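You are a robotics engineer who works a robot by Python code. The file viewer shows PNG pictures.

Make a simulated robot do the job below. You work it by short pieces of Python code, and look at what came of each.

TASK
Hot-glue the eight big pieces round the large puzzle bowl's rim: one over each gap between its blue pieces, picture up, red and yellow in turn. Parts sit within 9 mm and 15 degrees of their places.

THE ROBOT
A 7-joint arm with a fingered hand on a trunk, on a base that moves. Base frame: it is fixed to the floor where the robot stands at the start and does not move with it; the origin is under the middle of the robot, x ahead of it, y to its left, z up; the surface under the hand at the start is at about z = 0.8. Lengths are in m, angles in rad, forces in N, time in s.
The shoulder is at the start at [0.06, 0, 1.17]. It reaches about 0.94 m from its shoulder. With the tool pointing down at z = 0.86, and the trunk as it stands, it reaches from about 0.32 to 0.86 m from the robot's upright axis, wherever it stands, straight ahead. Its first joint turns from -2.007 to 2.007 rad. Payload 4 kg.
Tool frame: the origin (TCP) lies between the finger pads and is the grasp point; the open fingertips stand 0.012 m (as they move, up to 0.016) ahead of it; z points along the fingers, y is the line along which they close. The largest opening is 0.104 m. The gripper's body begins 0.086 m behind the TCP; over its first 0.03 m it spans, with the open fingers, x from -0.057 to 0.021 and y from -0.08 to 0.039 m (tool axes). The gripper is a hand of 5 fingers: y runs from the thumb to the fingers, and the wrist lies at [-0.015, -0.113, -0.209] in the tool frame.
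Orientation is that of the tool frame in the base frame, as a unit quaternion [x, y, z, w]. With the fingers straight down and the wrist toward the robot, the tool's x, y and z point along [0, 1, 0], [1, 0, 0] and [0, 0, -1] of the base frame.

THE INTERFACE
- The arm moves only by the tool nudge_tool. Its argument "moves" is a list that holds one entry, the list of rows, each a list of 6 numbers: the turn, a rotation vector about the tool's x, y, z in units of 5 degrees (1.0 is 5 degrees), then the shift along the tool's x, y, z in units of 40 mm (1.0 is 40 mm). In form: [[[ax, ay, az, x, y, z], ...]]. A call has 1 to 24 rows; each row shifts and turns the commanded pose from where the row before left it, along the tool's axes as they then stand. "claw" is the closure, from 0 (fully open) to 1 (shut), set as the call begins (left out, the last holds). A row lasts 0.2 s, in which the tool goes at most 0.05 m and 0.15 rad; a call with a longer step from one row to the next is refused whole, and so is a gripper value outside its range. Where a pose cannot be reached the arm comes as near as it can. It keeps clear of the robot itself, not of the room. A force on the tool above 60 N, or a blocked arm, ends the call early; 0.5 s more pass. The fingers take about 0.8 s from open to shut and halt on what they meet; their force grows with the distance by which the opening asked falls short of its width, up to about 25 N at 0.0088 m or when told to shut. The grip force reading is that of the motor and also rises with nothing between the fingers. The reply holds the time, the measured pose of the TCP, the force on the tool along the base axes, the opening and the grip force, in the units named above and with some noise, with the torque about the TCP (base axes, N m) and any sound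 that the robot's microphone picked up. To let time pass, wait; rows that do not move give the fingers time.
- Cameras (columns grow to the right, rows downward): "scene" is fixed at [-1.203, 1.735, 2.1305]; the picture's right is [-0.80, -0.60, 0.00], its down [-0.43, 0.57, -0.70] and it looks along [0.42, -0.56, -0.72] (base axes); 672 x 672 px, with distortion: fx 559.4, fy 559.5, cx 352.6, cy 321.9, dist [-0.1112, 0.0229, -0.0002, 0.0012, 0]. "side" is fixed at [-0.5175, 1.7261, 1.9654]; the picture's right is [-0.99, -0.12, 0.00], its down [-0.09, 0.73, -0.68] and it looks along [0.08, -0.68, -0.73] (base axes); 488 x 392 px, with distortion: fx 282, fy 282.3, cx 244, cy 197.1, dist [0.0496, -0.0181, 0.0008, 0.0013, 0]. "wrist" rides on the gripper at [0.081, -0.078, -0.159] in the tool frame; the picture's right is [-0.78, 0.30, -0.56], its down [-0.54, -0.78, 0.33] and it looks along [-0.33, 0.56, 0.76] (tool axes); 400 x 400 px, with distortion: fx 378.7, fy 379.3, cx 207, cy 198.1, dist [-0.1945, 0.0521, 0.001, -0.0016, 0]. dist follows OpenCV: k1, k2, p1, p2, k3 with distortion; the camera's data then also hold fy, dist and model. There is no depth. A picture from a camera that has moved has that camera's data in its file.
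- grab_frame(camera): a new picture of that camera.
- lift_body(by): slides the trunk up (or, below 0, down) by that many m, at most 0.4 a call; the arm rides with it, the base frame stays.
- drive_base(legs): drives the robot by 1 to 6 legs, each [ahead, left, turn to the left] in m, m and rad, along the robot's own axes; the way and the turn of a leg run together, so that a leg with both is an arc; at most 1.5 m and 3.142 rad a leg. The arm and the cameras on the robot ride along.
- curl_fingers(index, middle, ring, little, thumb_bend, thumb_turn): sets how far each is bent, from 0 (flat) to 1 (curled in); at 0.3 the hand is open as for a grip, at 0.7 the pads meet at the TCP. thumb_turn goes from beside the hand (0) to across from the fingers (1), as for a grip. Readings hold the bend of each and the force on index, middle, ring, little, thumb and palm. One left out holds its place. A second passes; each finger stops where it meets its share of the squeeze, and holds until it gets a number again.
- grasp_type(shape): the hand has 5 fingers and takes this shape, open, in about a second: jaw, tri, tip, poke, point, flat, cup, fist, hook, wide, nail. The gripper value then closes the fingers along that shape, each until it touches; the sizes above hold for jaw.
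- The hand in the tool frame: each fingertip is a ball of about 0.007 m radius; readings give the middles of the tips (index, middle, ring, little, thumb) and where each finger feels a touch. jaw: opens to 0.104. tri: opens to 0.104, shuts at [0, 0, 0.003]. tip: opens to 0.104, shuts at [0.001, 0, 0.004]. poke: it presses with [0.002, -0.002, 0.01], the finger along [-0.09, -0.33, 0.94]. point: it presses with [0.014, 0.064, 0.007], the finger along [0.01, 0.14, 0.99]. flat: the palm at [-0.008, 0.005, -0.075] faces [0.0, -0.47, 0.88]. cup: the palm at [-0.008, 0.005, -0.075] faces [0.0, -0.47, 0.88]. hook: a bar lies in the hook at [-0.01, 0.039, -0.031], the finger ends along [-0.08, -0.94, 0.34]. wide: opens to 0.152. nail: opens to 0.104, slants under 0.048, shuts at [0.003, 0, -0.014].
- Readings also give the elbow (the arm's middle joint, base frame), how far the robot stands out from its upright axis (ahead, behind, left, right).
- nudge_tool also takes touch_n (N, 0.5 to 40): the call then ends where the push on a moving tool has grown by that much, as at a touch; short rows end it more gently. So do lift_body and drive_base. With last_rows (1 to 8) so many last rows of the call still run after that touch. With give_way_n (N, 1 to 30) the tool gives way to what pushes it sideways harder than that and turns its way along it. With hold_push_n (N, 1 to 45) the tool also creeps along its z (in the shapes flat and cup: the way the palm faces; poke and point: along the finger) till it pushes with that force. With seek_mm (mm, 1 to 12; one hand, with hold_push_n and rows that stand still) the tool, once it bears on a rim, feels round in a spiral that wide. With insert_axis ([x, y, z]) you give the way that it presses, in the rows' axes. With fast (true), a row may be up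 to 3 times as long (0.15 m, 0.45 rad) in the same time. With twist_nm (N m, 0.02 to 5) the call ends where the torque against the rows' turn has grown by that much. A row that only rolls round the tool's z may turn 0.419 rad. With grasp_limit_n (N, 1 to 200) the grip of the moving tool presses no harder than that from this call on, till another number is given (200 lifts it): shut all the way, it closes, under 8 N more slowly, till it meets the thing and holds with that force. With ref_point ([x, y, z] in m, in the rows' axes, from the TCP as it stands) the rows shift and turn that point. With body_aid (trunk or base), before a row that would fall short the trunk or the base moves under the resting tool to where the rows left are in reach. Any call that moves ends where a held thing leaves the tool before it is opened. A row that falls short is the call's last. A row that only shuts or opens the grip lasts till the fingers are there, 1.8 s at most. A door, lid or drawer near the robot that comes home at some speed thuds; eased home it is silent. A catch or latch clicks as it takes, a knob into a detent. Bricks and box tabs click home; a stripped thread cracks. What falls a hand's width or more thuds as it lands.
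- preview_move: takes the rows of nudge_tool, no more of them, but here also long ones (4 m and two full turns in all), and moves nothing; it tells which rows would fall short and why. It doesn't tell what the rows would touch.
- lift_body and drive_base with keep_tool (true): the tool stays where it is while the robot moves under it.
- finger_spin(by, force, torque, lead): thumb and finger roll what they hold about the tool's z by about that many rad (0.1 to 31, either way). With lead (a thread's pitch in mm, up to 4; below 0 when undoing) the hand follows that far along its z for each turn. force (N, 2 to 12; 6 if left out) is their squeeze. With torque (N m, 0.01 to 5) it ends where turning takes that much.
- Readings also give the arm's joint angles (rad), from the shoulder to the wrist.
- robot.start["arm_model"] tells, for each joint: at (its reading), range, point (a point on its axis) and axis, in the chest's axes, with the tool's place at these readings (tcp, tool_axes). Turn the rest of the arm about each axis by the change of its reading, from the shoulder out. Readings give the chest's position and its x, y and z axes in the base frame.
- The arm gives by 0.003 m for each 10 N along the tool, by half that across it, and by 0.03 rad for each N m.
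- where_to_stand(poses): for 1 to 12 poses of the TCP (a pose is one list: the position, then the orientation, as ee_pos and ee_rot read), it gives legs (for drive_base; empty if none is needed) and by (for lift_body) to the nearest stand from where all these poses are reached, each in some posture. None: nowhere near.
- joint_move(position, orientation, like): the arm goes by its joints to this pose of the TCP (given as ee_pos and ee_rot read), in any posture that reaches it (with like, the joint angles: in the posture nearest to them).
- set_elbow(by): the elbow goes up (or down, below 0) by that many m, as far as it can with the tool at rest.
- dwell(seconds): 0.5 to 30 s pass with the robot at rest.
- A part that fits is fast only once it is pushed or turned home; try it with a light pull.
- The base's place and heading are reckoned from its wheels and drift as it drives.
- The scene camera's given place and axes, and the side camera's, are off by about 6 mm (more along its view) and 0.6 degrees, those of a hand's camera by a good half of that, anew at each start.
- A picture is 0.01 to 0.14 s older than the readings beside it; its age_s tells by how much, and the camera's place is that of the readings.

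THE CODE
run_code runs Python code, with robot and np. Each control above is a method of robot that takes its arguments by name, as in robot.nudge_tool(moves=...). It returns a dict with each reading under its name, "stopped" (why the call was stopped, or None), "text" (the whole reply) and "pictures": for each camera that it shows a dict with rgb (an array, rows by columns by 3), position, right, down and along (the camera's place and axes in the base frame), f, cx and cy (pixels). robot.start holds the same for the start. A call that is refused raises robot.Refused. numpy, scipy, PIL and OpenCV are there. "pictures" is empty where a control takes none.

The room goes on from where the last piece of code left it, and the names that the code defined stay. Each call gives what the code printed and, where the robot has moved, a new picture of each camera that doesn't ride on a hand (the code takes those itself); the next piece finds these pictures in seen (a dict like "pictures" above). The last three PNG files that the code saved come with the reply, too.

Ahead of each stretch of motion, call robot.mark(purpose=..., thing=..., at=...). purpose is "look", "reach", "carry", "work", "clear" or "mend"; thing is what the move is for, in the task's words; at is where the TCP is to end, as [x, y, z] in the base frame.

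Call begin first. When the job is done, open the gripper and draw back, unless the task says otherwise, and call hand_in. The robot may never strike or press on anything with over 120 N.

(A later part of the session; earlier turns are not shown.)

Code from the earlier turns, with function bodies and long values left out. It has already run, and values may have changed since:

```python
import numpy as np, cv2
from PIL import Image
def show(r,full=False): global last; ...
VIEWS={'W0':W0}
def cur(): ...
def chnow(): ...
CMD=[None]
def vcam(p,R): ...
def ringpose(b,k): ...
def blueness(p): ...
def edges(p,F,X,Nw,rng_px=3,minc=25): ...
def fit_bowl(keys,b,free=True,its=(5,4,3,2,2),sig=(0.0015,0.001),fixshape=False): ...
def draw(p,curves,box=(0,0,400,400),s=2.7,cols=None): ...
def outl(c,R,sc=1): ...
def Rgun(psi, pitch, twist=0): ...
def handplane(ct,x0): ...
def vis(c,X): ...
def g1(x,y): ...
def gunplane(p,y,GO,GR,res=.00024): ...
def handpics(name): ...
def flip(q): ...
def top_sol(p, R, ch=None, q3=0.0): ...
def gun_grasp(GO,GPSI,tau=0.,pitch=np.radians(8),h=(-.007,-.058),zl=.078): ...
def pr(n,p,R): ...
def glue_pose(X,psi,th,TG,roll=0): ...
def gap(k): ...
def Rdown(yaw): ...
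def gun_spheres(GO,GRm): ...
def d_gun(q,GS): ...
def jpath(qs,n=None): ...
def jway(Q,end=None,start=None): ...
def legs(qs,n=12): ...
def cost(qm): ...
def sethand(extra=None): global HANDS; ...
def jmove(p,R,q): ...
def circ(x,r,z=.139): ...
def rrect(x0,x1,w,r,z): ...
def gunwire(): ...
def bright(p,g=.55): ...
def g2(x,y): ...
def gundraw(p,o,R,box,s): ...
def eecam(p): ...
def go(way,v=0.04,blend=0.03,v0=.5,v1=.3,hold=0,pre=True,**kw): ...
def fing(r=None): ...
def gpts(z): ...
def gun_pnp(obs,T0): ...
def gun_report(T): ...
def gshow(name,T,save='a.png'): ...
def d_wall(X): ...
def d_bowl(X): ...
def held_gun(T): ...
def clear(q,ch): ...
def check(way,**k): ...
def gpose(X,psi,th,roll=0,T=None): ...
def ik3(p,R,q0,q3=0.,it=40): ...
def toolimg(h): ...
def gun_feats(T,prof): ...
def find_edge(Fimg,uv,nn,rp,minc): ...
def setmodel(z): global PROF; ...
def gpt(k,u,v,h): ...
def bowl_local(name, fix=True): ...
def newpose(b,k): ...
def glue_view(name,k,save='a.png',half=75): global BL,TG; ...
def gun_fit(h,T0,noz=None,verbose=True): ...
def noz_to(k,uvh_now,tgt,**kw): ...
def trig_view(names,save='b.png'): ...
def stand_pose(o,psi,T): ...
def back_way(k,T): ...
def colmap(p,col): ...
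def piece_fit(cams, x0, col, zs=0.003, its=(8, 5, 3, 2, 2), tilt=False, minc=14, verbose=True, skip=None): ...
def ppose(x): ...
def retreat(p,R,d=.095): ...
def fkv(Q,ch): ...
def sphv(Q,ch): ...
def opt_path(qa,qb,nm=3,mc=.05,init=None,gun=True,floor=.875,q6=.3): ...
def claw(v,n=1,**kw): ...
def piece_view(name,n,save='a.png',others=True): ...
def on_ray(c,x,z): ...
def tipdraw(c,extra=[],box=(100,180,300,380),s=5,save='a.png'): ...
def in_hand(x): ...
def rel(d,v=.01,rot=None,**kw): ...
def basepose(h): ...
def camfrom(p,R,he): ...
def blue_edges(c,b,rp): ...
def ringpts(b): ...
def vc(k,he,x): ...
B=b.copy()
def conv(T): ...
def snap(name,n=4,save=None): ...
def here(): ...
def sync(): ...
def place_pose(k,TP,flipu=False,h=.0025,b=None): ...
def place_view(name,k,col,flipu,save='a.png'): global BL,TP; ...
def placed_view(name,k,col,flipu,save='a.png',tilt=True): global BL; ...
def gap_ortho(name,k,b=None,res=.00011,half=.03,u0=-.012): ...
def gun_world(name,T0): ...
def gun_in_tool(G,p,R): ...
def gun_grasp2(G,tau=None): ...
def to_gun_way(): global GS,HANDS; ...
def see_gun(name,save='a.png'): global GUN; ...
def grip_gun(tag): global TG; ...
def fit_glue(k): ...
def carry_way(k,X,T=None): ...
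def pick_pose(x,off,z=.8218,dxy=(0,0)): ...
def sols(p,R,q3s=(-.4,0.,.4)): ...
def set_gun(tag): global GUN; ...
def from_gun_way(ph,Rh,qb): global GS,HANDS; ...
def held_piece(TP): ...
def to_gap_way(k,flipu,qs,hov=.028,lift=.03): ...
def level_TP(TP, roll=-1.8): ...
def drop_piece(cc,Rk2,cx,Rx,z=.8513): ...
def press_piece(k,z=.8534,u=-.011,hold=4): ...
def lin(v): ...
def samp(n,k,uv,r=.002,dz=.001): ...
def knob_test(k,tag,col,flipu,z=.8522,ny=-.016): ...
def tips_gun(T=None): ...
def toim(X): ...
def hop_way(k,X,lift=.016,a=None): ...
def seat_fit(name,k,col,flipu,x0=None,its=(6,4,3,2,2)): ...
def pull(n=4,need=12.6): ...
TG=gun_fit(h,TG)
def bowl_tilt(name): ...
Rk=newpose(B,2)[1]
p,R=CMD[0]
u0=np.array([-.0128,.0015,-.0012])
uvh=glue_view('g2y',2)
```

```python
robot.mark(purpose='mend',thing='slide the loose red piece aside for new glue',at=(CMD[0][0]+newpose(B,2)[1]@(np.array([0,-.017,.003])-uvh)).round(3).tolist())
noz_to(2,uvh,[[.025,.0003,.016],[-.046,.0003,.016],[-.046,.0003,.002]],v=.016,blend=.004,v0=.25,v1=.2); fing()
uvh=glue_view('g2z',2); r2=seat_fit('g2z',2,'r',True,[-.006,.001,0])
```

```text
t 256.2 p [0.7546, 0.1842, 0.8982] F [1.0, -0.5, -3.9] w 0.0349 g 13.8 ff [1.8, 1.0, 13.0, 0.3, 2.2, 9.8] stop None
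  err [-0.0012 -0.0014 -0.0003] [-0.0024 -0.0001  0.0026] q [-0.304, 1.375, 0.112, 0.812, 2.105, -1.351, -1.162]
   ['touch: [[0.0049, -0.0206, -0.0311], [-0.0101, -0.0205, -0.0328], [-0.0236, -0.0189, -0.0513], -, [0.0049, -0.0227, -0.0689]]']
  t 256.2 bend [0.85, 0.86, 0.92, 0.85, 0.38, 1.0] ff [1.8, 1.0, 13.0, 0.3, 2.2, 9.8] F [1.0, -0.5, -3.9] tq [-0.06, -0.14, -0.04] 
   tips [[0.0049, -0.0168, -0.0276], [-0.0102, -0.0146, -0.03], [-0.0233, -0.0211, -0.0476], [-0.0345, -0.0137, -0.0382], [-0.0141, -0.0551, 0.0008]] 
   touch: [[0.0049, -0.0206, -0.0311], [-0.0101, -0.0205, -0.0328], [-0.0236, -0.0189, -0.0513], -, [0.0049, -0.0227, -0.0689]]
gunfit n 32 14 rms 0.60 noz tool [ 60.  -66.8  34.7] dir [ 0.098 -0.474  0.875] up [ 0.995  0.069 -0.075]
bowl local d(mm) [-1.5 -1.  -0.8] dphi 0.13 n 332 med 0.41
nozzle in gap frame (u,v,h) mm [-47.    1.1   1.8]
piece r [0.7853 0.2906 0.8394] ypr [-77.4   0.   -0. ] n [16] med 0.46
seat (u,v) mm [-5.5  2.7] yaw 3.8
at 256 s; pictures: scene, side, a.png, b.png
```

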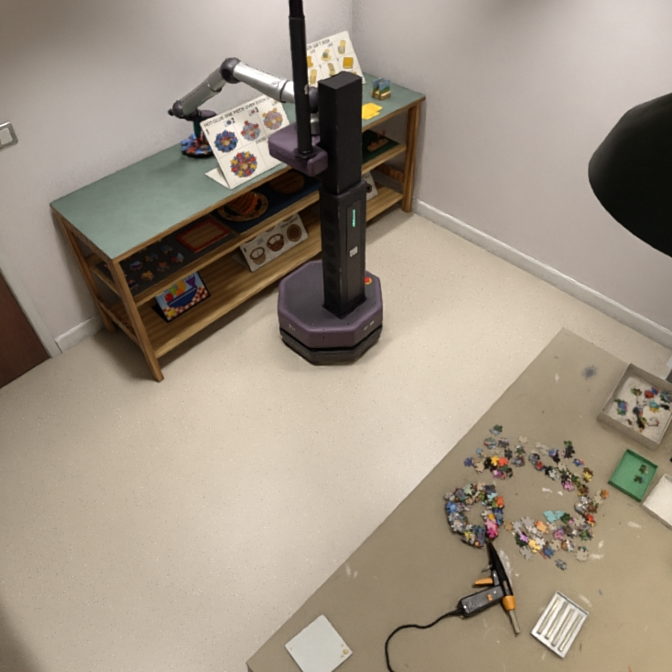

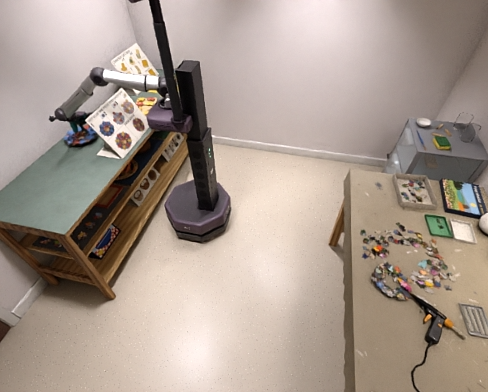

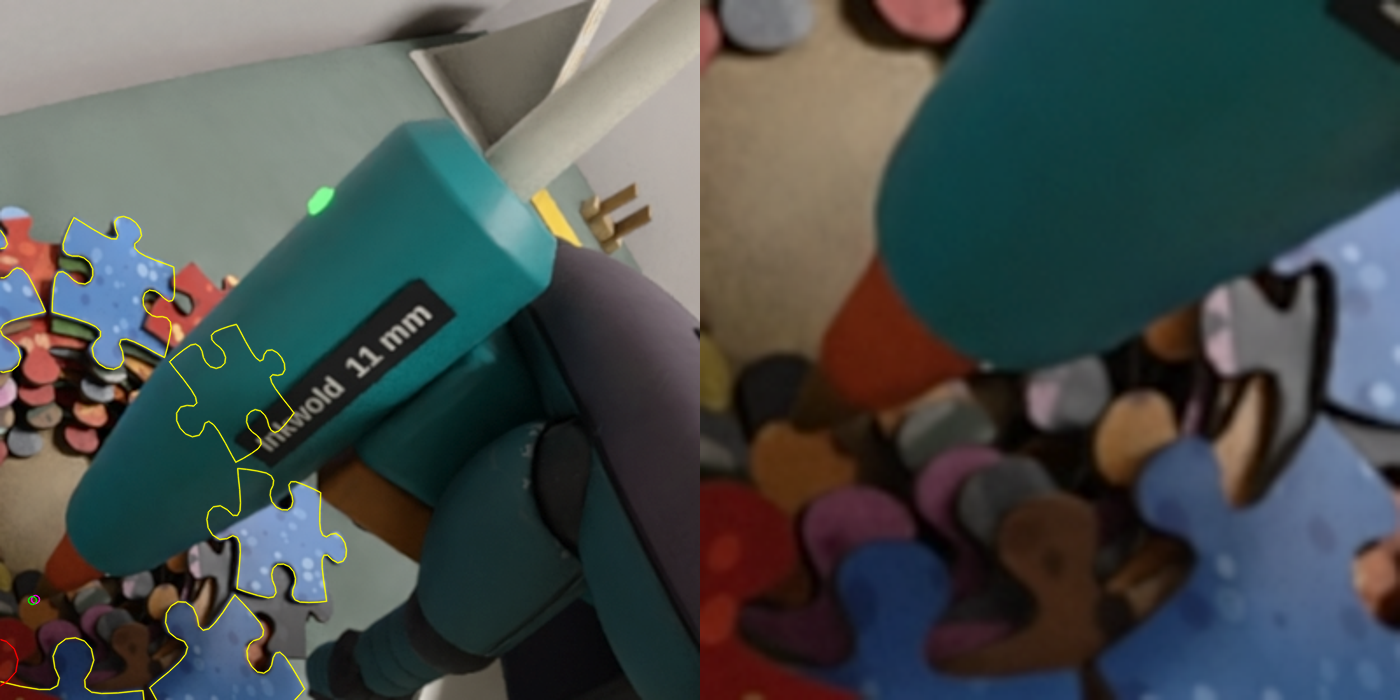

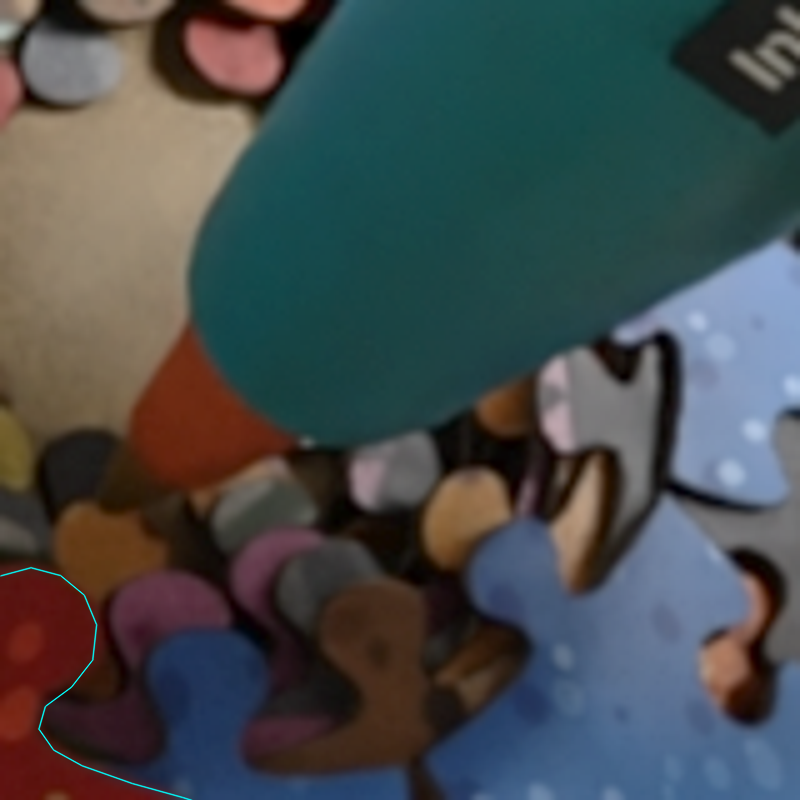

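```python
noz_to(2,uvh,[[-.044,.0008,.0019],[-.0378,.0008,.0019]],v=.003,blend=.001,v0=.8,v1=.6); u0=np.array([-.0378,.0008,.0019])
noz_to(2,u0,[[-.0395,.0008,.011],[-.0005,.017,.011],[-.0005,.017,.0075]],v=.015,blend=.003,v0=.4,v1=.3); fing()
uvh=glue_view('g2aa',2); r2=seat_fit('g2aa',2,'r',True,[-.001,.001,0],its=(9,6,4,3,2))
```

```text
t 257.3 p [0.7551, 0.1938, 0.898] F [-0.4, -0.9, -3.3] w 0.0349 g 14.5 ff [1.8, 1.0, 13.0, 0.4, 2.2, 9.8] stop None
  err [ 0.0004 -0.001  -0.0007] [-0.0006 -0.0001  0.0005] q [-0.318, 1.382, 0.117, 0.801, 2.107, -1.365, -1.159]
   ['touch: [[0.0038, -0.0198, -0.0312], [-0.01, -0.0202, -0.0334], [-0.0239, -0.0195, -0.0512], -, [0.0059, -0.023, -0.069]]']
t 259.0 p [0.7326, 0.228, 0.9034] F [-0.1, -0.2, -4.0] w 0.0349 g 14.5 ff [1.7, 1.1, 12.9, 0.3, 2.2, 9.9] stop None
  err [-0.0005 -0.0012 -0.0009] [-0.0006 -0.0001  0.0005] q [-0.365, 1.333, 0.14, 0.888, 2.11, -1.393, -1.087]
   ['touch: [[0.0041, -0.0213, -0.0315], [-0.0096, -0.0199, -0.0327], [-0.0247, -0.0192, -0.0511], -, [0.0051, -0.023, -0.0692]]']
  t 259.0 bend [0.85, 0.86, 0.92, 0.85, 0.38, 1.0] ff [1.7, 1.1, 12.9, 0.3, 2.2, 9.9] F [-0.1, -0.2, -4.0] tq [-0.09, -0.16, -0.01] 
   tips [[0.0049, -0.0168, -0.0276], [-0.0102, -0.0146, -0.03], [-0.0233, -0.0211, -0.0476], [-0.0345, -0.0137, -0.0382], [-0.0141, -0.0551, 0.0008]] 
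   touch: [[0.0041, -0.0213, -0.0315], [-0.0096, -0.0199, -0.0327], [-0.0247, -0.0192, -0.0511], -, [0.0051, -0.023, -0.0692]]
gunfit n 30 15 rms 0.61 noz tool [ 60.2 -67.   33.9] dir [ 0.097 -0.469  0.878] up [ 0.994  0.085 -0.065]
bowl local d(mm) [-0.4 -0.1 -0.9] dphi 0.05 n 329 med 0.36
nozzle in gap frame (u,v,h) mm [-0.4 16.7  8.2]
piece r [0.7883 0.2936 0.8393] ypr [-80.2  -0.   -0. ] n [48] med 0.37
seat (u,v) mm [-3.9  0.6] yaw 1.1
at 259 s; pictures: scene, side, a.png, b.png
```

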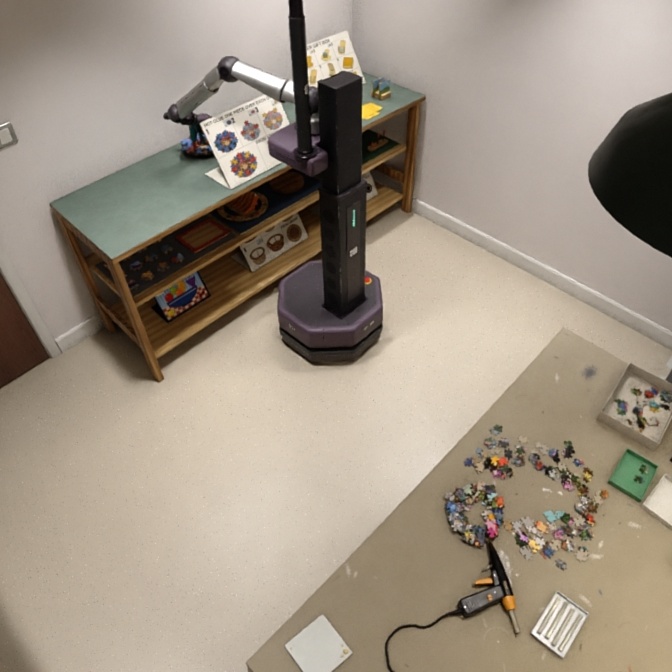

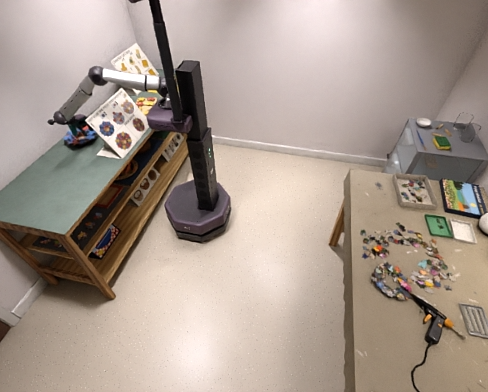

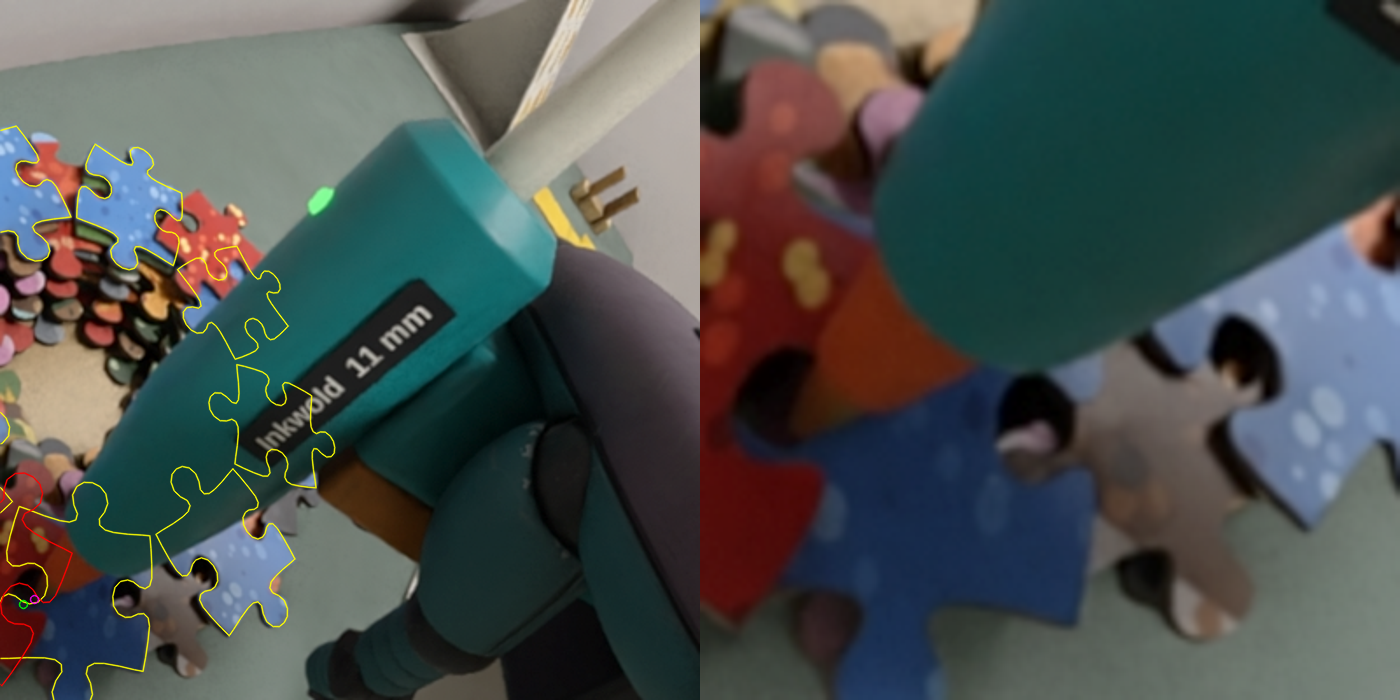

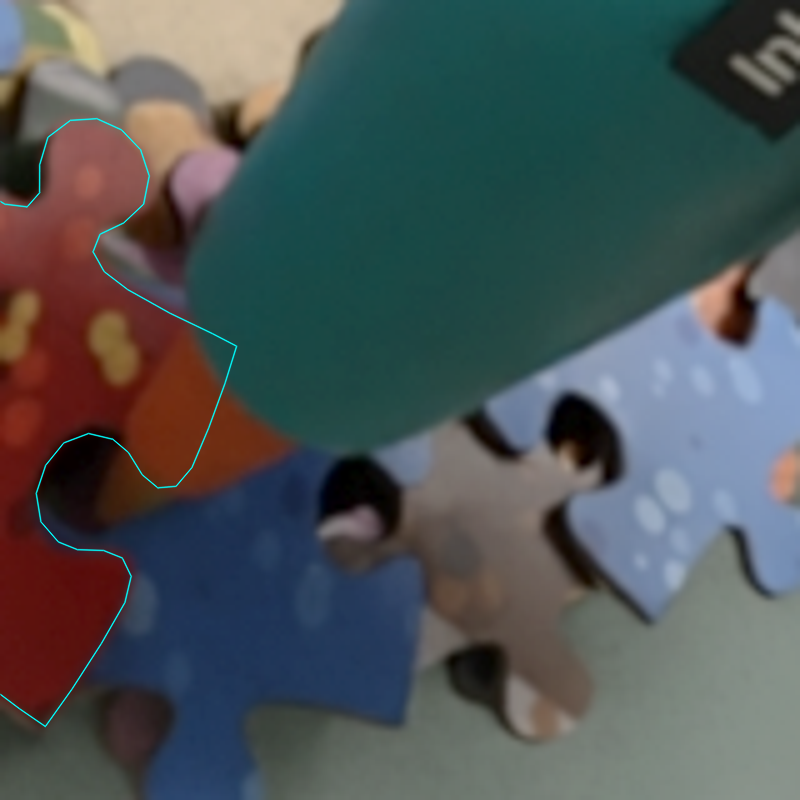

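```python
noz_to(2,uvh,[[-.0035,.0162,.007],[-.0035,.0158,.0032],[-.0032,.011,.003],[-.0027,.0,.0028]],v=.004,blend=.0015,v0=.7,v1=.6); fing()
uvh=glue_view('g2ab',2); r2=seat_fit('g2ab',2,'r',True,[-.003,-.012,0],its=(12,9,6,4,3,2))
```

```text
t 260.9 p [0.7492, 0.228, 0.8996] F [0.4, -0.7, -3.0] w 0.0349 g 14.6 ff [1.7, 1.0, 12.9, 0.3, 2.2, 9.7] stop None
  err [-0.0007 -0.0014  0.0008] [-0.0004 -0.0021  0.0008] q [-0.363, 1.396, 0.147, 0.768, 2.108, -1.419, -1.141]
   ['touch: [[0.0041, -0.0213, -0.0312], [-0.0098, -0.02, -0.0328], [-0.0233, -0.0189, -0.0504], [-0.0482, 0.0114, -0.0729], [0.0047, -0.0235, -0.0683]]']
  t 260.9 bend [0.86, 0.86, 0.92, 0.85, 0.38, 1.0] ff [1.7, 1.0, 12.9, 0.3, 2.2, 9.7] F [0.4, -0.7, -3.0] tq [-0.08, -0.16, -0.01] 
   tips [[0.0049, -0.0168, -0.0276], [-0.0102, -0.0146, -0.03], [-0.0233, -0.0211, -0.0476], [-0.0345, -0.0137, -0.0382], [-0.0141, -0.0551, 0.0008]] 
   touch: [[0.0041, -0.0213, -0.0312], [-0.0098, -0.02, -0.0328], [-0.0233, -0.0189, -0.0504], [-0.0482, 0.0114, -0.0729], [0.0047, -0.0235, -0.0683]]
gunfit n 32 15 rms 0.66 noz tool [ 59.7 -66.   34.5] dir [ 0.094 -0.464  0.881] up [ 0.995  0.073 -0.068]
bowl local d(mm) [-0.7 -0.9 -0. ] dphi -0.01 n 405 med 0.35
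nozzle in gap frame (u,v,h) mm [-3.4  0.6  2.6]
piece r [0.7998 0.2942 0.8402] ypr [-80.1   0.   -0. ] n [51] med 0.33
seat (u,v) mm [ -4.2 -11.2] yaw 1.2
at 261 s; pictures: scene, side, a.png, b.png
```

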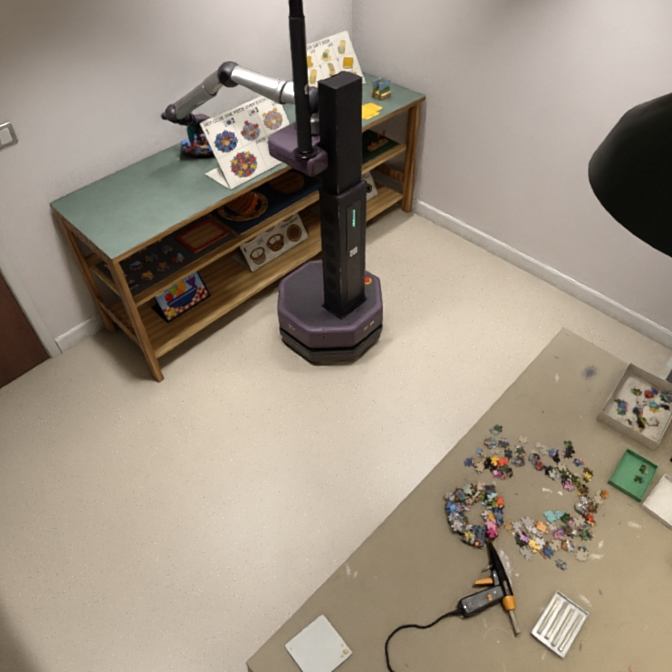

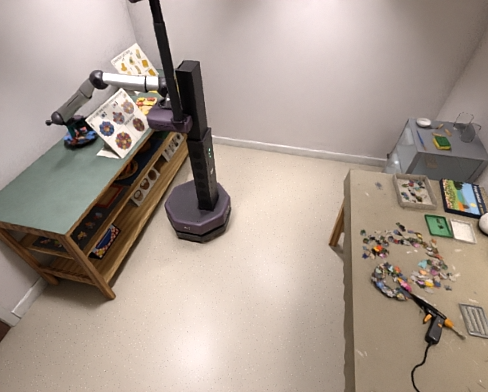

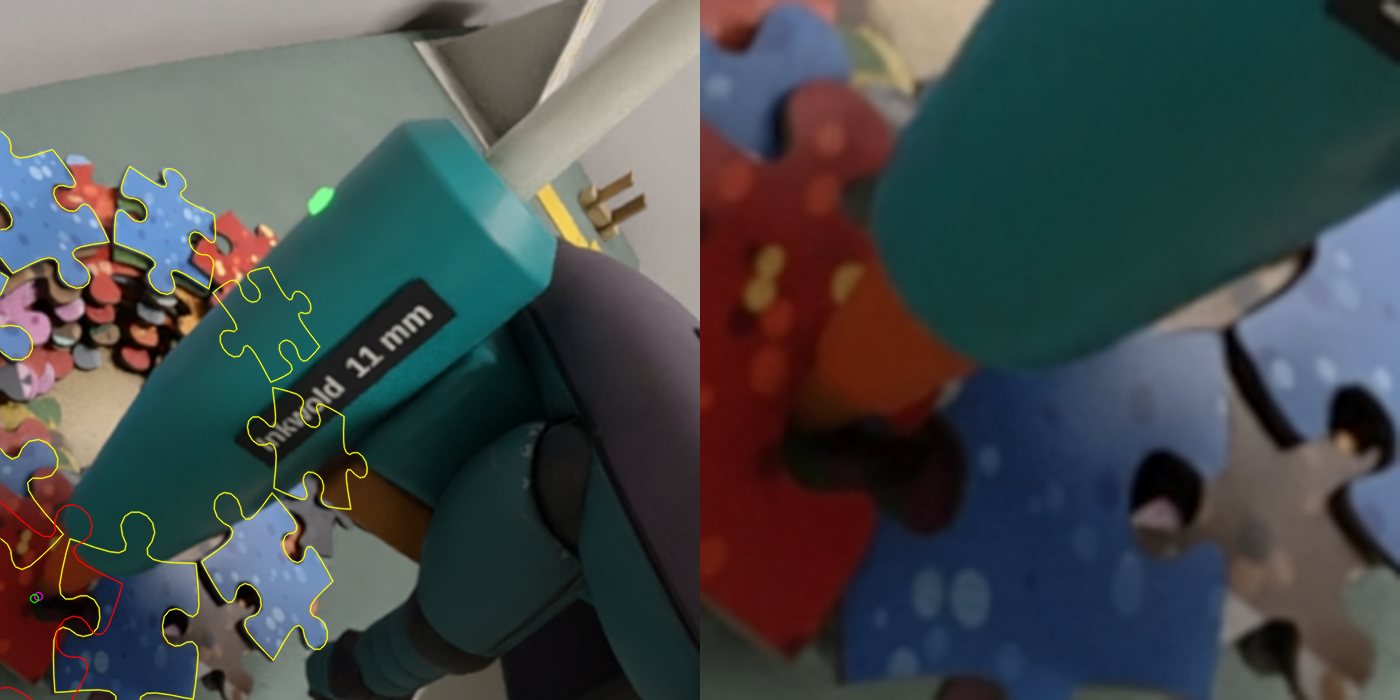

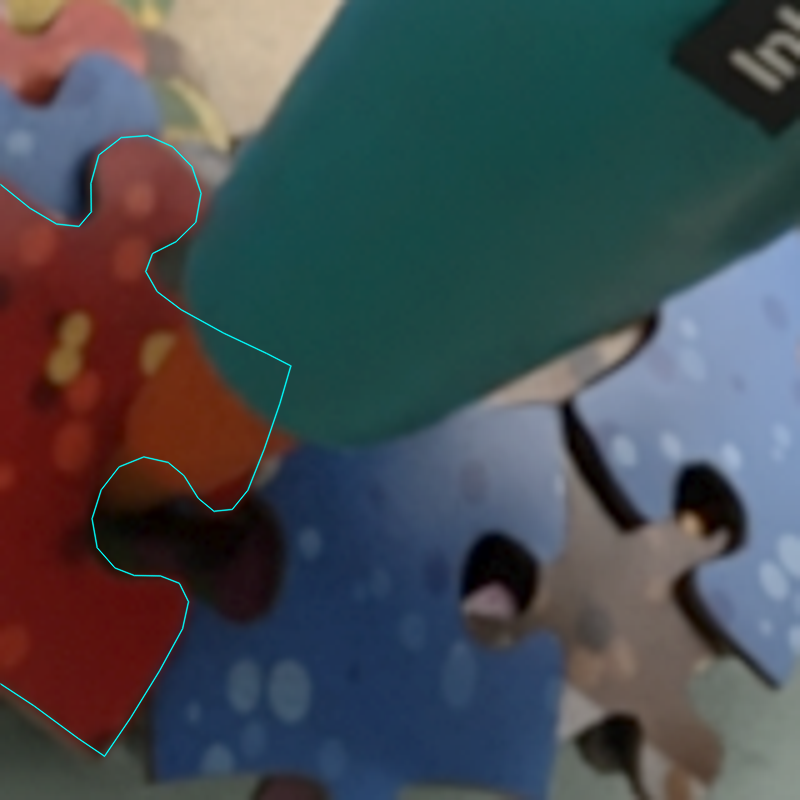

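```python
noz_to(2,uvh,[[-.0015,-.0182,.0031]],v=.004,v0=.7,v1=.6); u0=np.array([-.0015,-.0182,.0031]); fing()
uvh=glue_view('g2ac',2); r2=seat_fit('g2ac',2,'r',True,[-.003,-.030,0],its=(12,9,6,4,3,2))
```

```text
t 262.5 p [0.7678, 0.2343, 0.8991] F [0.5, -0.6, -3.1] w 0.0349 g 14.0 ff [1.6, 1.0, 13.0, 0.2, 2.1, 9.8] stop None
  err [-0.0005  0.0001 -0.0003] [-0.0004 -0.0021  0.0008] q [-0.37, 1.466, 0.154, 0.616, 2.108, -1.464, -1.21]
   ['touch: [[0.0042, -0.0212, -0.0314], [-0.0098, -0.0206, -0.0329], [-0.0239, -0.0189, -0.0511], [-0.0484, 0.0121, -0.0729], [0.0055, -0.0228, -0.0686]]']
  t 262.5 bend [0.86, 0.86, 0.92, 0.85, 0.38, 1.0] ff [1.6, 1.0, 13.0, 0.2, 2.1, 9.8] F [0.5, -0.6, -3.1] tq [-0.12, -0.12, -0.05] 
   tips [[0.0049, -0.0168, -0.0276], [-0.0102, -0.0146, -0.03], [-0.0233, -0.0211, -0.0476], [-0.0345, -0.0137, -0.0382], [-0.0141, -0.0551, 0.0008]] 
   touch: [[0.0042, -0.0212, -0.0314], [-0.0098, -0.0206, -0.0329], [-0.0239, -0.0189, -0.0511], [-0.0484, 0.0121, -0.0729], [0.0055, -0.0228, -0.0686]]
gunfit n 32 15 rms 0.65 noz tool [ 60.  -66.9  34.3] dir [ 0.097 -0.473  0.876] up [ 0.995  0.073 -0.071]
bowl local d(mm) [ 1.1 -0.6 -0.1] dphi -0.09 n 485 med 0.36
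nozzle in gap frame (u,v,h) mm [ -0.1 -17.9   2.7]
piece r [0.8192 0.2989 0.8401] ypr [-84.2   0.   -0. ] n [44] med 0.43
seat (u,v) mm [ -2.5 -29.3] yaw -2.8
at 263 s; pictures: scene, side, a.png, b.png
```

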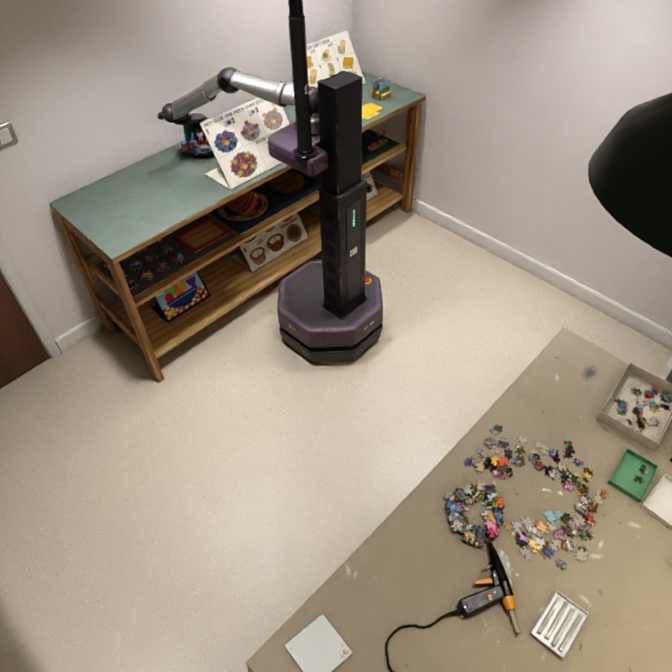

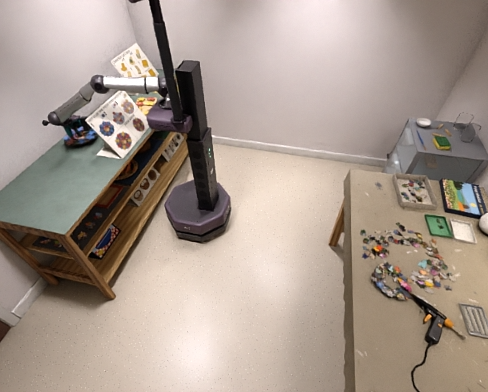

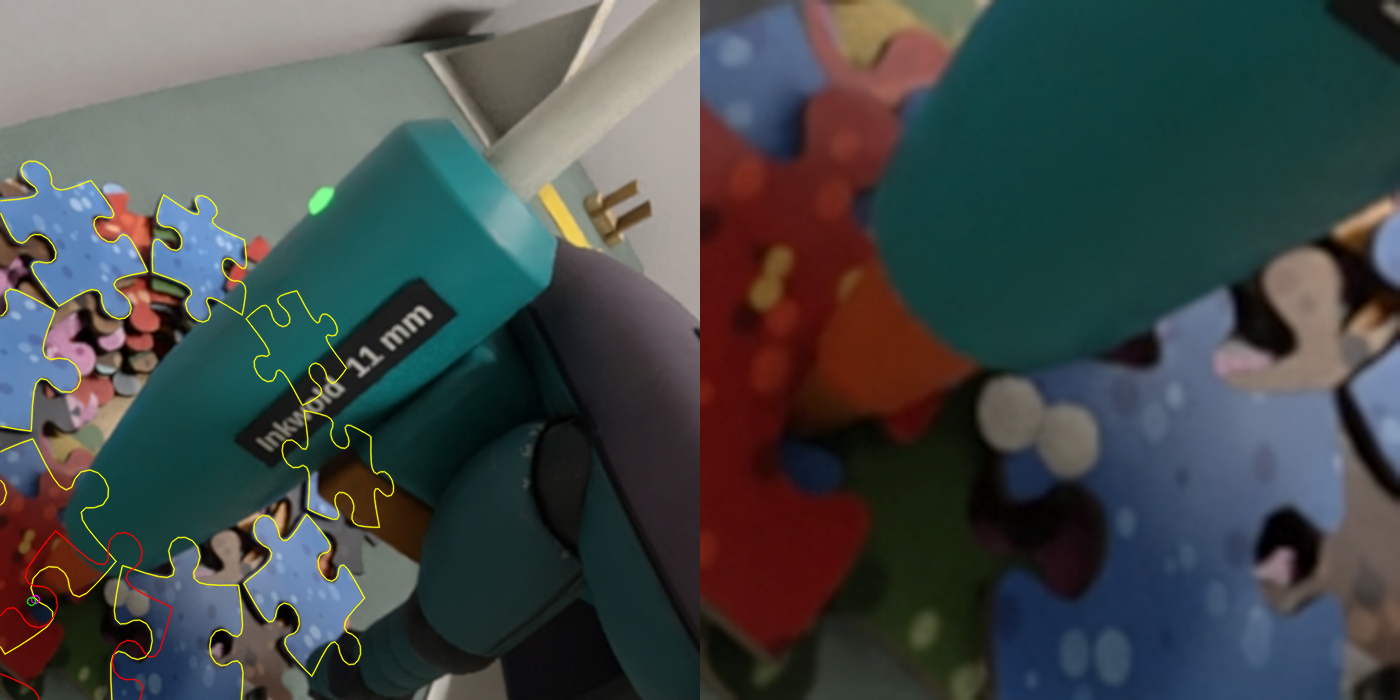

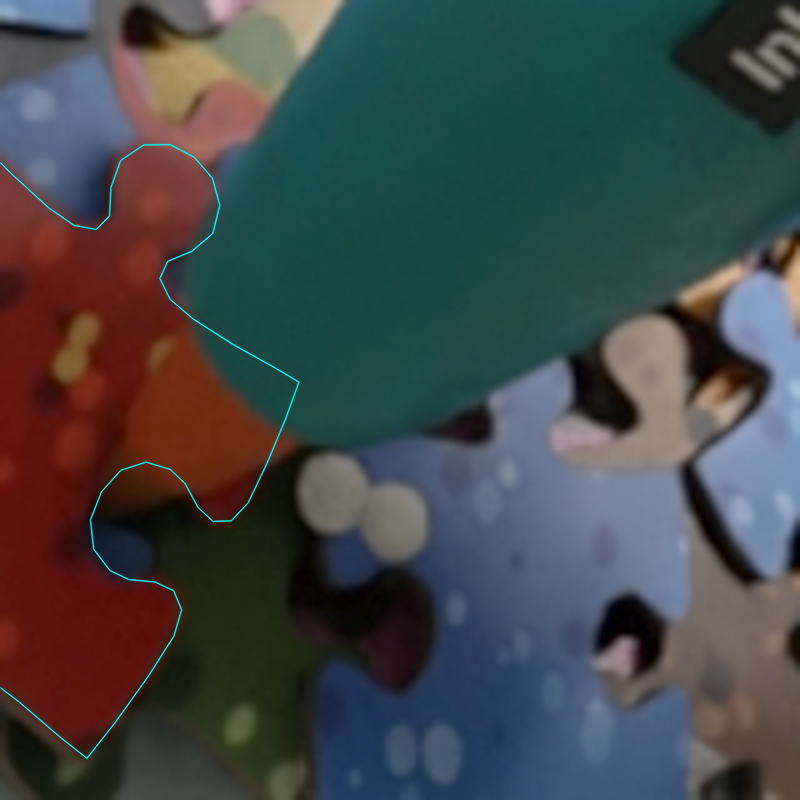

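```python
R2=r2.copy(); sync(); ch=chnow(); sethand(held_gun(TG))
STPSI=np.radians(37); STO=np.array([.634,.573,.805]); way=back_way(2,TG); p,R=CMD[0]
way=[(p+newpose(B,2)[1]@[0,.002,.012],R)]+way; s,ps,o=check(way,blend=.02,v=.045,v0=.2)
robot.mark(purpose='mend',thing='glue gun, to grip it anew at its stand',at=stand_pose(STO,STPSI,TG)[0].round(3).tolist())
assert o[:,6].max()<1.8 and o[:,1].min()>.045
go(way,blend=.02,v=.045,v0=.2); fing(); sync()
h=snap('s4a'); TG=gun_fit(h,TG); gun_report(TG); tips_gun()
```

```text
17 rows; ikerr 0.0002 clear card/wall/table/bowl [0.0542 0.0961 0.014  0.0147] q [-1.07  1.7  -0.11  0.75  1.57 -1.41  0.79] maxdq [0.09 0.1  0.03 0.15 0.07 0.11 0.2 ] q2max 1.7
t 266.5 p [0.6956, 0.565, 0.9025] F [0.4, 0.0, -4.2] w 0.034 g 13.0 ff [2.5, 0.1, 11.0, 0.5, 1.3, 9.7] stop None
  err [-0.0011  0.      0.0025] [-0.0023 -0.0007  0.0087] q [-1.073, 1.684, -0.122, 0.791, 1.573, -1.403, 0.81]
   ['touch: [[0.003, -0.0197, -0.0299], -, [-0.0238, -0.0185, -0.0509], [-0.0478, 0.0116, -0.0728], [0.0054, -0.0219, -0.0694]]']
  t 266.5 bend [0.85, 0.85, 0.92, 0.85, 0.38, 1.0] ff [2.5, 0.1, 11.0, 0.5, 1.3, 9.7] F [0.4, 0.0, -4.2] tq [0.01, -0.22, -0.03] 
   tips [[0.0041, -0.0174, -0.0259], [-0.0088, -0.0129, -0.0271], [-0.0233, -0.0211, -0.0476], [-0.0345, -0.0137, -0.0382], [-0.0141, -0.0551, 0.0008]] 
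   touch: [[0.003, -0.0197, -0.0299], -, [-0.0238, -0.0185, -0.0509], [-0.0478, 0.0116, -0.0728], [0.0054, -0.0219, -0.0694]]
gunfit n 32 15 rms 0.19 noz tool [ 57.  -66.6  37.4] dir [ 0.08  -0.477  0.875] up [ 0.997  0.036 -0.072]
tool: noz [ 57.  -66.6  37.4] handle top/bot [ 11.8  -8.6 -68.9] [-48.3  -9.3 -67.2] trig [  2.7 -26.2 -36.5]
world: o [0.6368 0.5671 0.8183] ypr [37.6  1.1 -2. ] noz [0.7252 0.6412 0.9515]
tau -28.6 pitch 4.6 tips in gun [[29.7, -12.8, 89.0], [25.4, -16.1, 76.3], [10.2, 0.9, 63.1], [14.1, -10.1, 51.5], [69.6, 7.6, 67.6]]
at 267 s; pictures: scene, side
```

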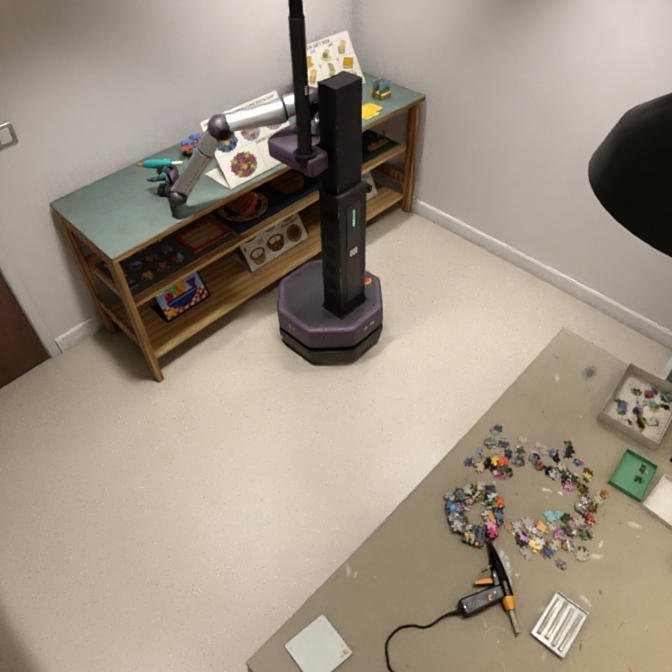

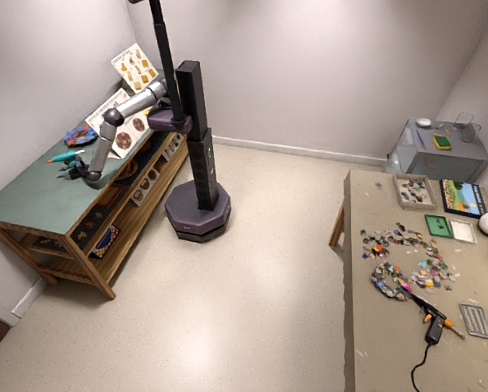

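```python
def stand_gun():
    p,R=cur(); o=p+R@TG[0]
    go([stand_pose([o[0],o[1],.8044],STPSI,TG)],v=.008,v0=.8,v1=.35)
    for i in range(3):
        if last['contact_force'][2]>-2.6: break
        rel([0,0,-.001],v=.004,v0=1,v1=1)
stand_gun()
show(robot.nudge_tool(moves=[[[0.]*6]*2],claw=.55)); fing()
TGo=TG; h=snap('s4b'); GUN=gun_world('s4b',TG); T=gun_in_tool(GUN,*h['ee']); tips_gun(T)
```

```text
t 267.5 p [0.6951, 0.5609, 0.8883] F [0.4, -0.1, -2.7] w 0.034 g 12.9 ff [2.4, 0.0, 10.9, 0.6, 1.5, 9.4] stop None
  err [-0.001  -0.0002  0.0003] [-0.0004  0.0046 -0.0043] q [-1.063, 1.707, -0.106, 0.763, 1.581, -1.395, 0.831]
   ['touch: [[0.0032, -0.0197, -0.0302], -, [-0.0242, -0.0193, -0.0507], [-0.0478, 0.0121, -0.073], [0.0047, -0.0222, -0.0701]]']
t 268.0 p [0.6965, 0.5597, 0.8876] F [0.2, 0.9, 1.8] w 0.0342 g 12.1 ff [2.0, 0.0, 11.0, 0.8, 2.0, 9.2] stop None
  err [ 0.0004 -0.0014  0.0006] [ 0.0004  0.0118 -0.0058] q [-1.061, 1.707, -0.103, 0.763, 1.581, -1.393, 0.827]
   ['touch: [[0.0026, -0.0204, -0.0297], -, [-0.0238, -0.0192, -0.0508], [-0.0479, 0.0125, -0.0735], [0.0059, -0.0221, -0.0698]]']
t 269.3 p [0.6964, 0.5613, 0.8865] F [0.3, -0.5, 0.0] w 0.0327 g 0.0 ff [0.1, 0.0, 0.0, 0.0, 0.1, 0.2] stop None
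  t 269.3 bend [0.57, 0.57, 0.55, 0.54, 0.55, 1.0] ff [0.1, 0.0, 0.0, 0.0, 0.1, 0.2] F [-0.06, 0.08, 0.64] tq [-0.02, 0.03, -0.01] 
   tips [[0.0061, 0.0242, 0.0038], [-0.0116, 0.0238, 0.0044], [-0.0281, 0.0276, 0.001], [-0.0424, 0.029, -0.0124], [0.0003, -0.0289, 0.0029]]
gunfit n 32 15 rms 0.15 noz tool [ 59.7 -47.   49.2] dir [ 0.079 -0.34   0.937] up [ 0.997  0.027 -0.075]
gun world [0.6431 0.5633 0.8054] ypr [28.1  0.2 -0.2]
tau -19.9 pitch 4.8 tips in gun [[41.6, -51.6, 87.2], [40.8, -51.5, 69.5], [35.0, -54.0, 53.5], [20.8, -50.8, 40.3], [58.3, -1.4, 79.8]]
at 269 s; pictures: scene, side
```

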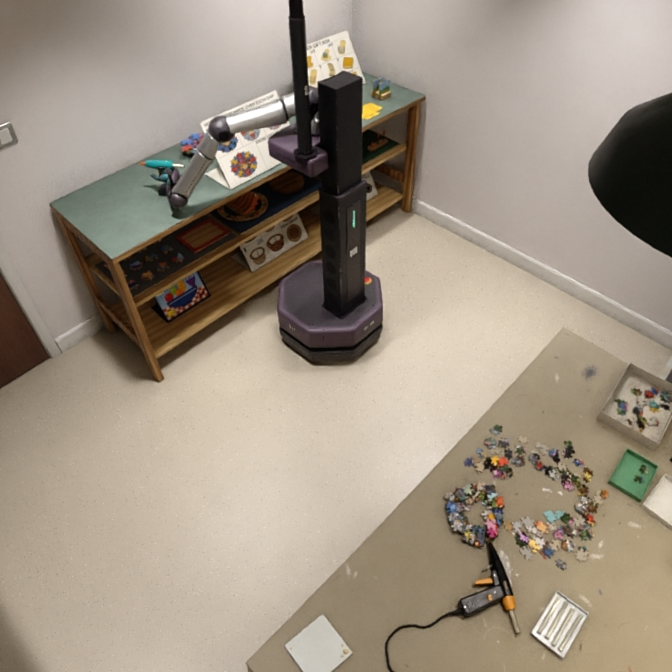

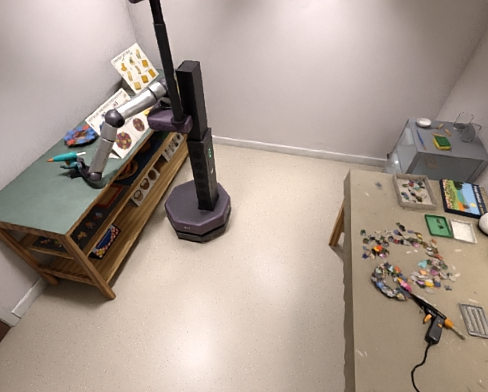

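```python
gun_report(T); Image.fromarray(np.hstack([draw(bright(toolimg(VIEWS[n])),[],(100,150,400,400),2.3) for n in ('G14','s4b')])).save('a.png')
```

```text
tool: noz [ 60.2 -46.9  49.1] handle top/bot [ 14.6  -5.8 -64.6] [-45.5  -6.8 -62.7] trig [  5.6 -18.4 -29.9]
world: o [0.643  0.564  0.8058] ypr [28.1  0.  -0. ] noz [0.7425 0.6172 0.9412]
at 269 s; pictures: a.png
```

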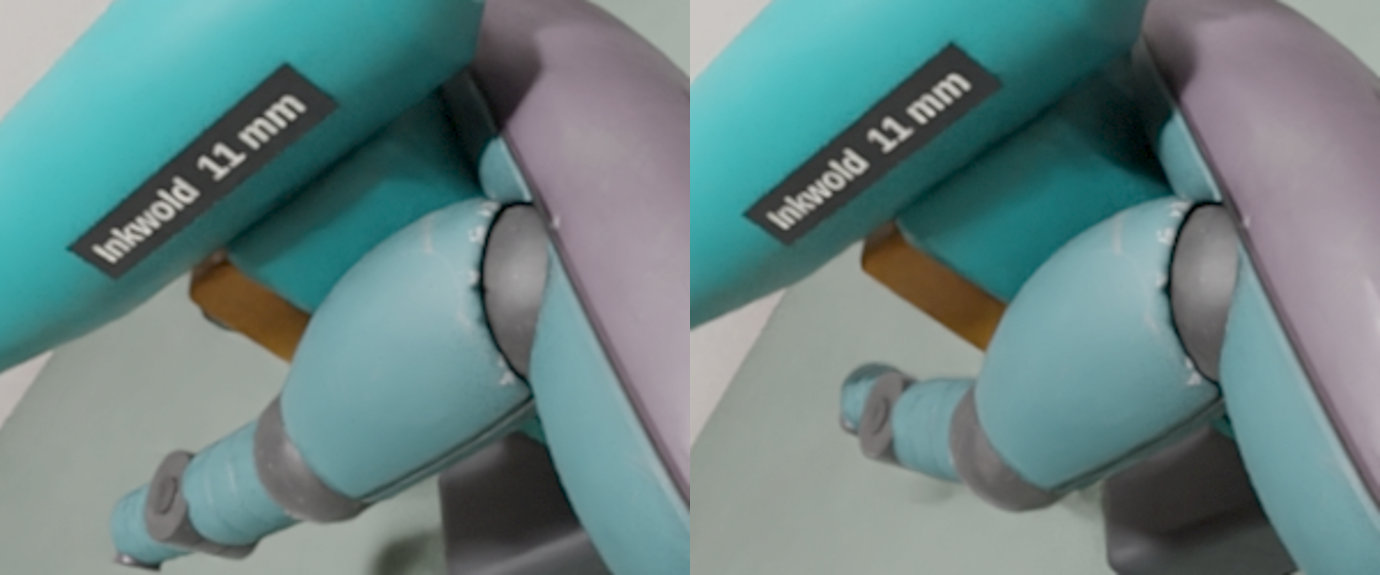

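```python
sync(); rel([0,0,.003],v=.005)
show(robot.curl_fingers(index=.79,middle=.78,ring=1,little=1)); fing()
for i in range(3):
    ff=last['finger forces']
    if ff[2]>5 and ff[3]>5: break
    show(robot.curl_fingers(ring=1,little=1)); fing()
h=snap('G19'); TG=gun_fit(h,gun_in_tool(GUN,*h['ee'])); gun_report(TG); tips_gun()
Image.fromarray(np.hstack([draw(bright(toolimg(VIEWS[n])),[],(100,150,400,400),2.3) for n in ('G14','G19')])).save('a.png')
```

```text
t 270.3 p [0.6951, 0.5611, 0.8897] F [-0.2, -0.3, -0.1] w 0.0467 g 0.1 ff [0.1, 0.0, 0.0, 0.1, 0.0, 0.0] stop None
  err [-0.0013  0.0006  0.0006] [-0.0004 -0.      0.    ] q [-1.061, 1.702, -0.105, 0.771, 1.58, -1.393, 0.836]
t 271.7 p [0.6959, 0.559, 0.8888] F [0.0, 0.0, -0.2] w 0.0106 g 0.3 ff [0.1, 0.0, 0.0, 0.9, 0.0, 0.1] stop None
  t 271.7 bend [0.79, 0.78, 0.8, 0.79, 0.55, 1.0] ff [0.1, 0.0, 0.0, 0.9, 0.0, 0.1] F [0.14, -0.2, -0.2] tq [-0.03, -0.01, 0.09] 
   tips [[0.0057, -0.0101, -0.0121], [-0.0099, -0.008, -0.0109], [-0.0248, -0.0119, -0.02], [-0.0359, -0.0088, -0.0241], [-0.0001, -0.0311, 0.0026]] 
   touch: [-, -, -, [-0.0487, 0.0118, -0.0721], -]
t 272.8 p [0.6972, 0.5594, 0.8901] F [1.8, -0.8, -0.1] w 0.0112 g 11.4 ff [0.0, 0.0, 3.5, 9.3, 5.2, 5.1] stop None
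  t 272.8 bend [0.79, 0.78, 0.92, 0.89, 0.56, 1.0] ff [0.0, 0.0, 3.5, 9.3, 5.2, 5.1] F [0.16, -0.91, 0.19] tq [-0.08, -0.29, -0.01] 
   tips [[0.0058, -0.011, -0.0117], [-0.0099, -0.008, -0.0109], [-0.0227, -0.0226, -0.0456], [-0.0343, -0.0219, -0.0442], [0.0015, -0.0318, 0.0031]] 
   touch: [-, -, [-0.0249, -0.0212, -0.0483], [-0.0382, -0.0055, -0.0451], [0.0079, -0.0191, -0.0728]]
t 273.7 p [0.6968, 0.5599, 0.89] F [0.9, 1.5, 0.9] w 0.0112 g 15.1 ff [0.0, 0.0, 11.4, 5.2, 3.7, 9.8] stop None
  t 273.7 bend [0.79, 0.78, 0.92, 0.89, 0.56, 1.0] ff [0.0, 0.0, 11.4, 5.2, 3.7, 9.8] F [1.0, 0.51, 0.79] tq [0.11, -0.27, 0.0] 
   tips [[0.0058, -0.011, -0.0117], [-0.0099, -0.008, -0.0109], [-0.0234, -0.0221, -0.0468], [-0.0327, -0.0205, -0.0457], [-0.0005, -0.0305, 0.0028]] 
   touch: [-, -, [-0.0257, -0.0205, -0.0484], [-0.0399, -0.0041, -0.0439], [0.0088, -0.0201, -0.0727]]
gunfit n 32 15 rms 0.17 noz tool [ 56.2 -50.8  45.9] dir [ 0.067 -0.357  0.932] up [ 0.997  0.068 -0.046]
tool: noz [ 56.2 -50.8  45.9] handle top/bot [ 12.7  -8.9 -68.3] [-47.3 -11.9 -68.3] trig [  3.1 -22.6 -34.2]
world: o [0.636  0.5685 0.8071] ypr [29.1  0.6  2.4] noz [0.7386 0.6189 0.9412]
tau -20.9 pitch 3.8 tips in gun [[41.5, -18.7, 90.4], [40.1, -22.6, 75.0], [10.8, 2.9, 62.2], [10.6, 0.6, 53.0], [61.6, -6.1, 82.2]]
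at 274 s; pictures: scene, side, a.png
```

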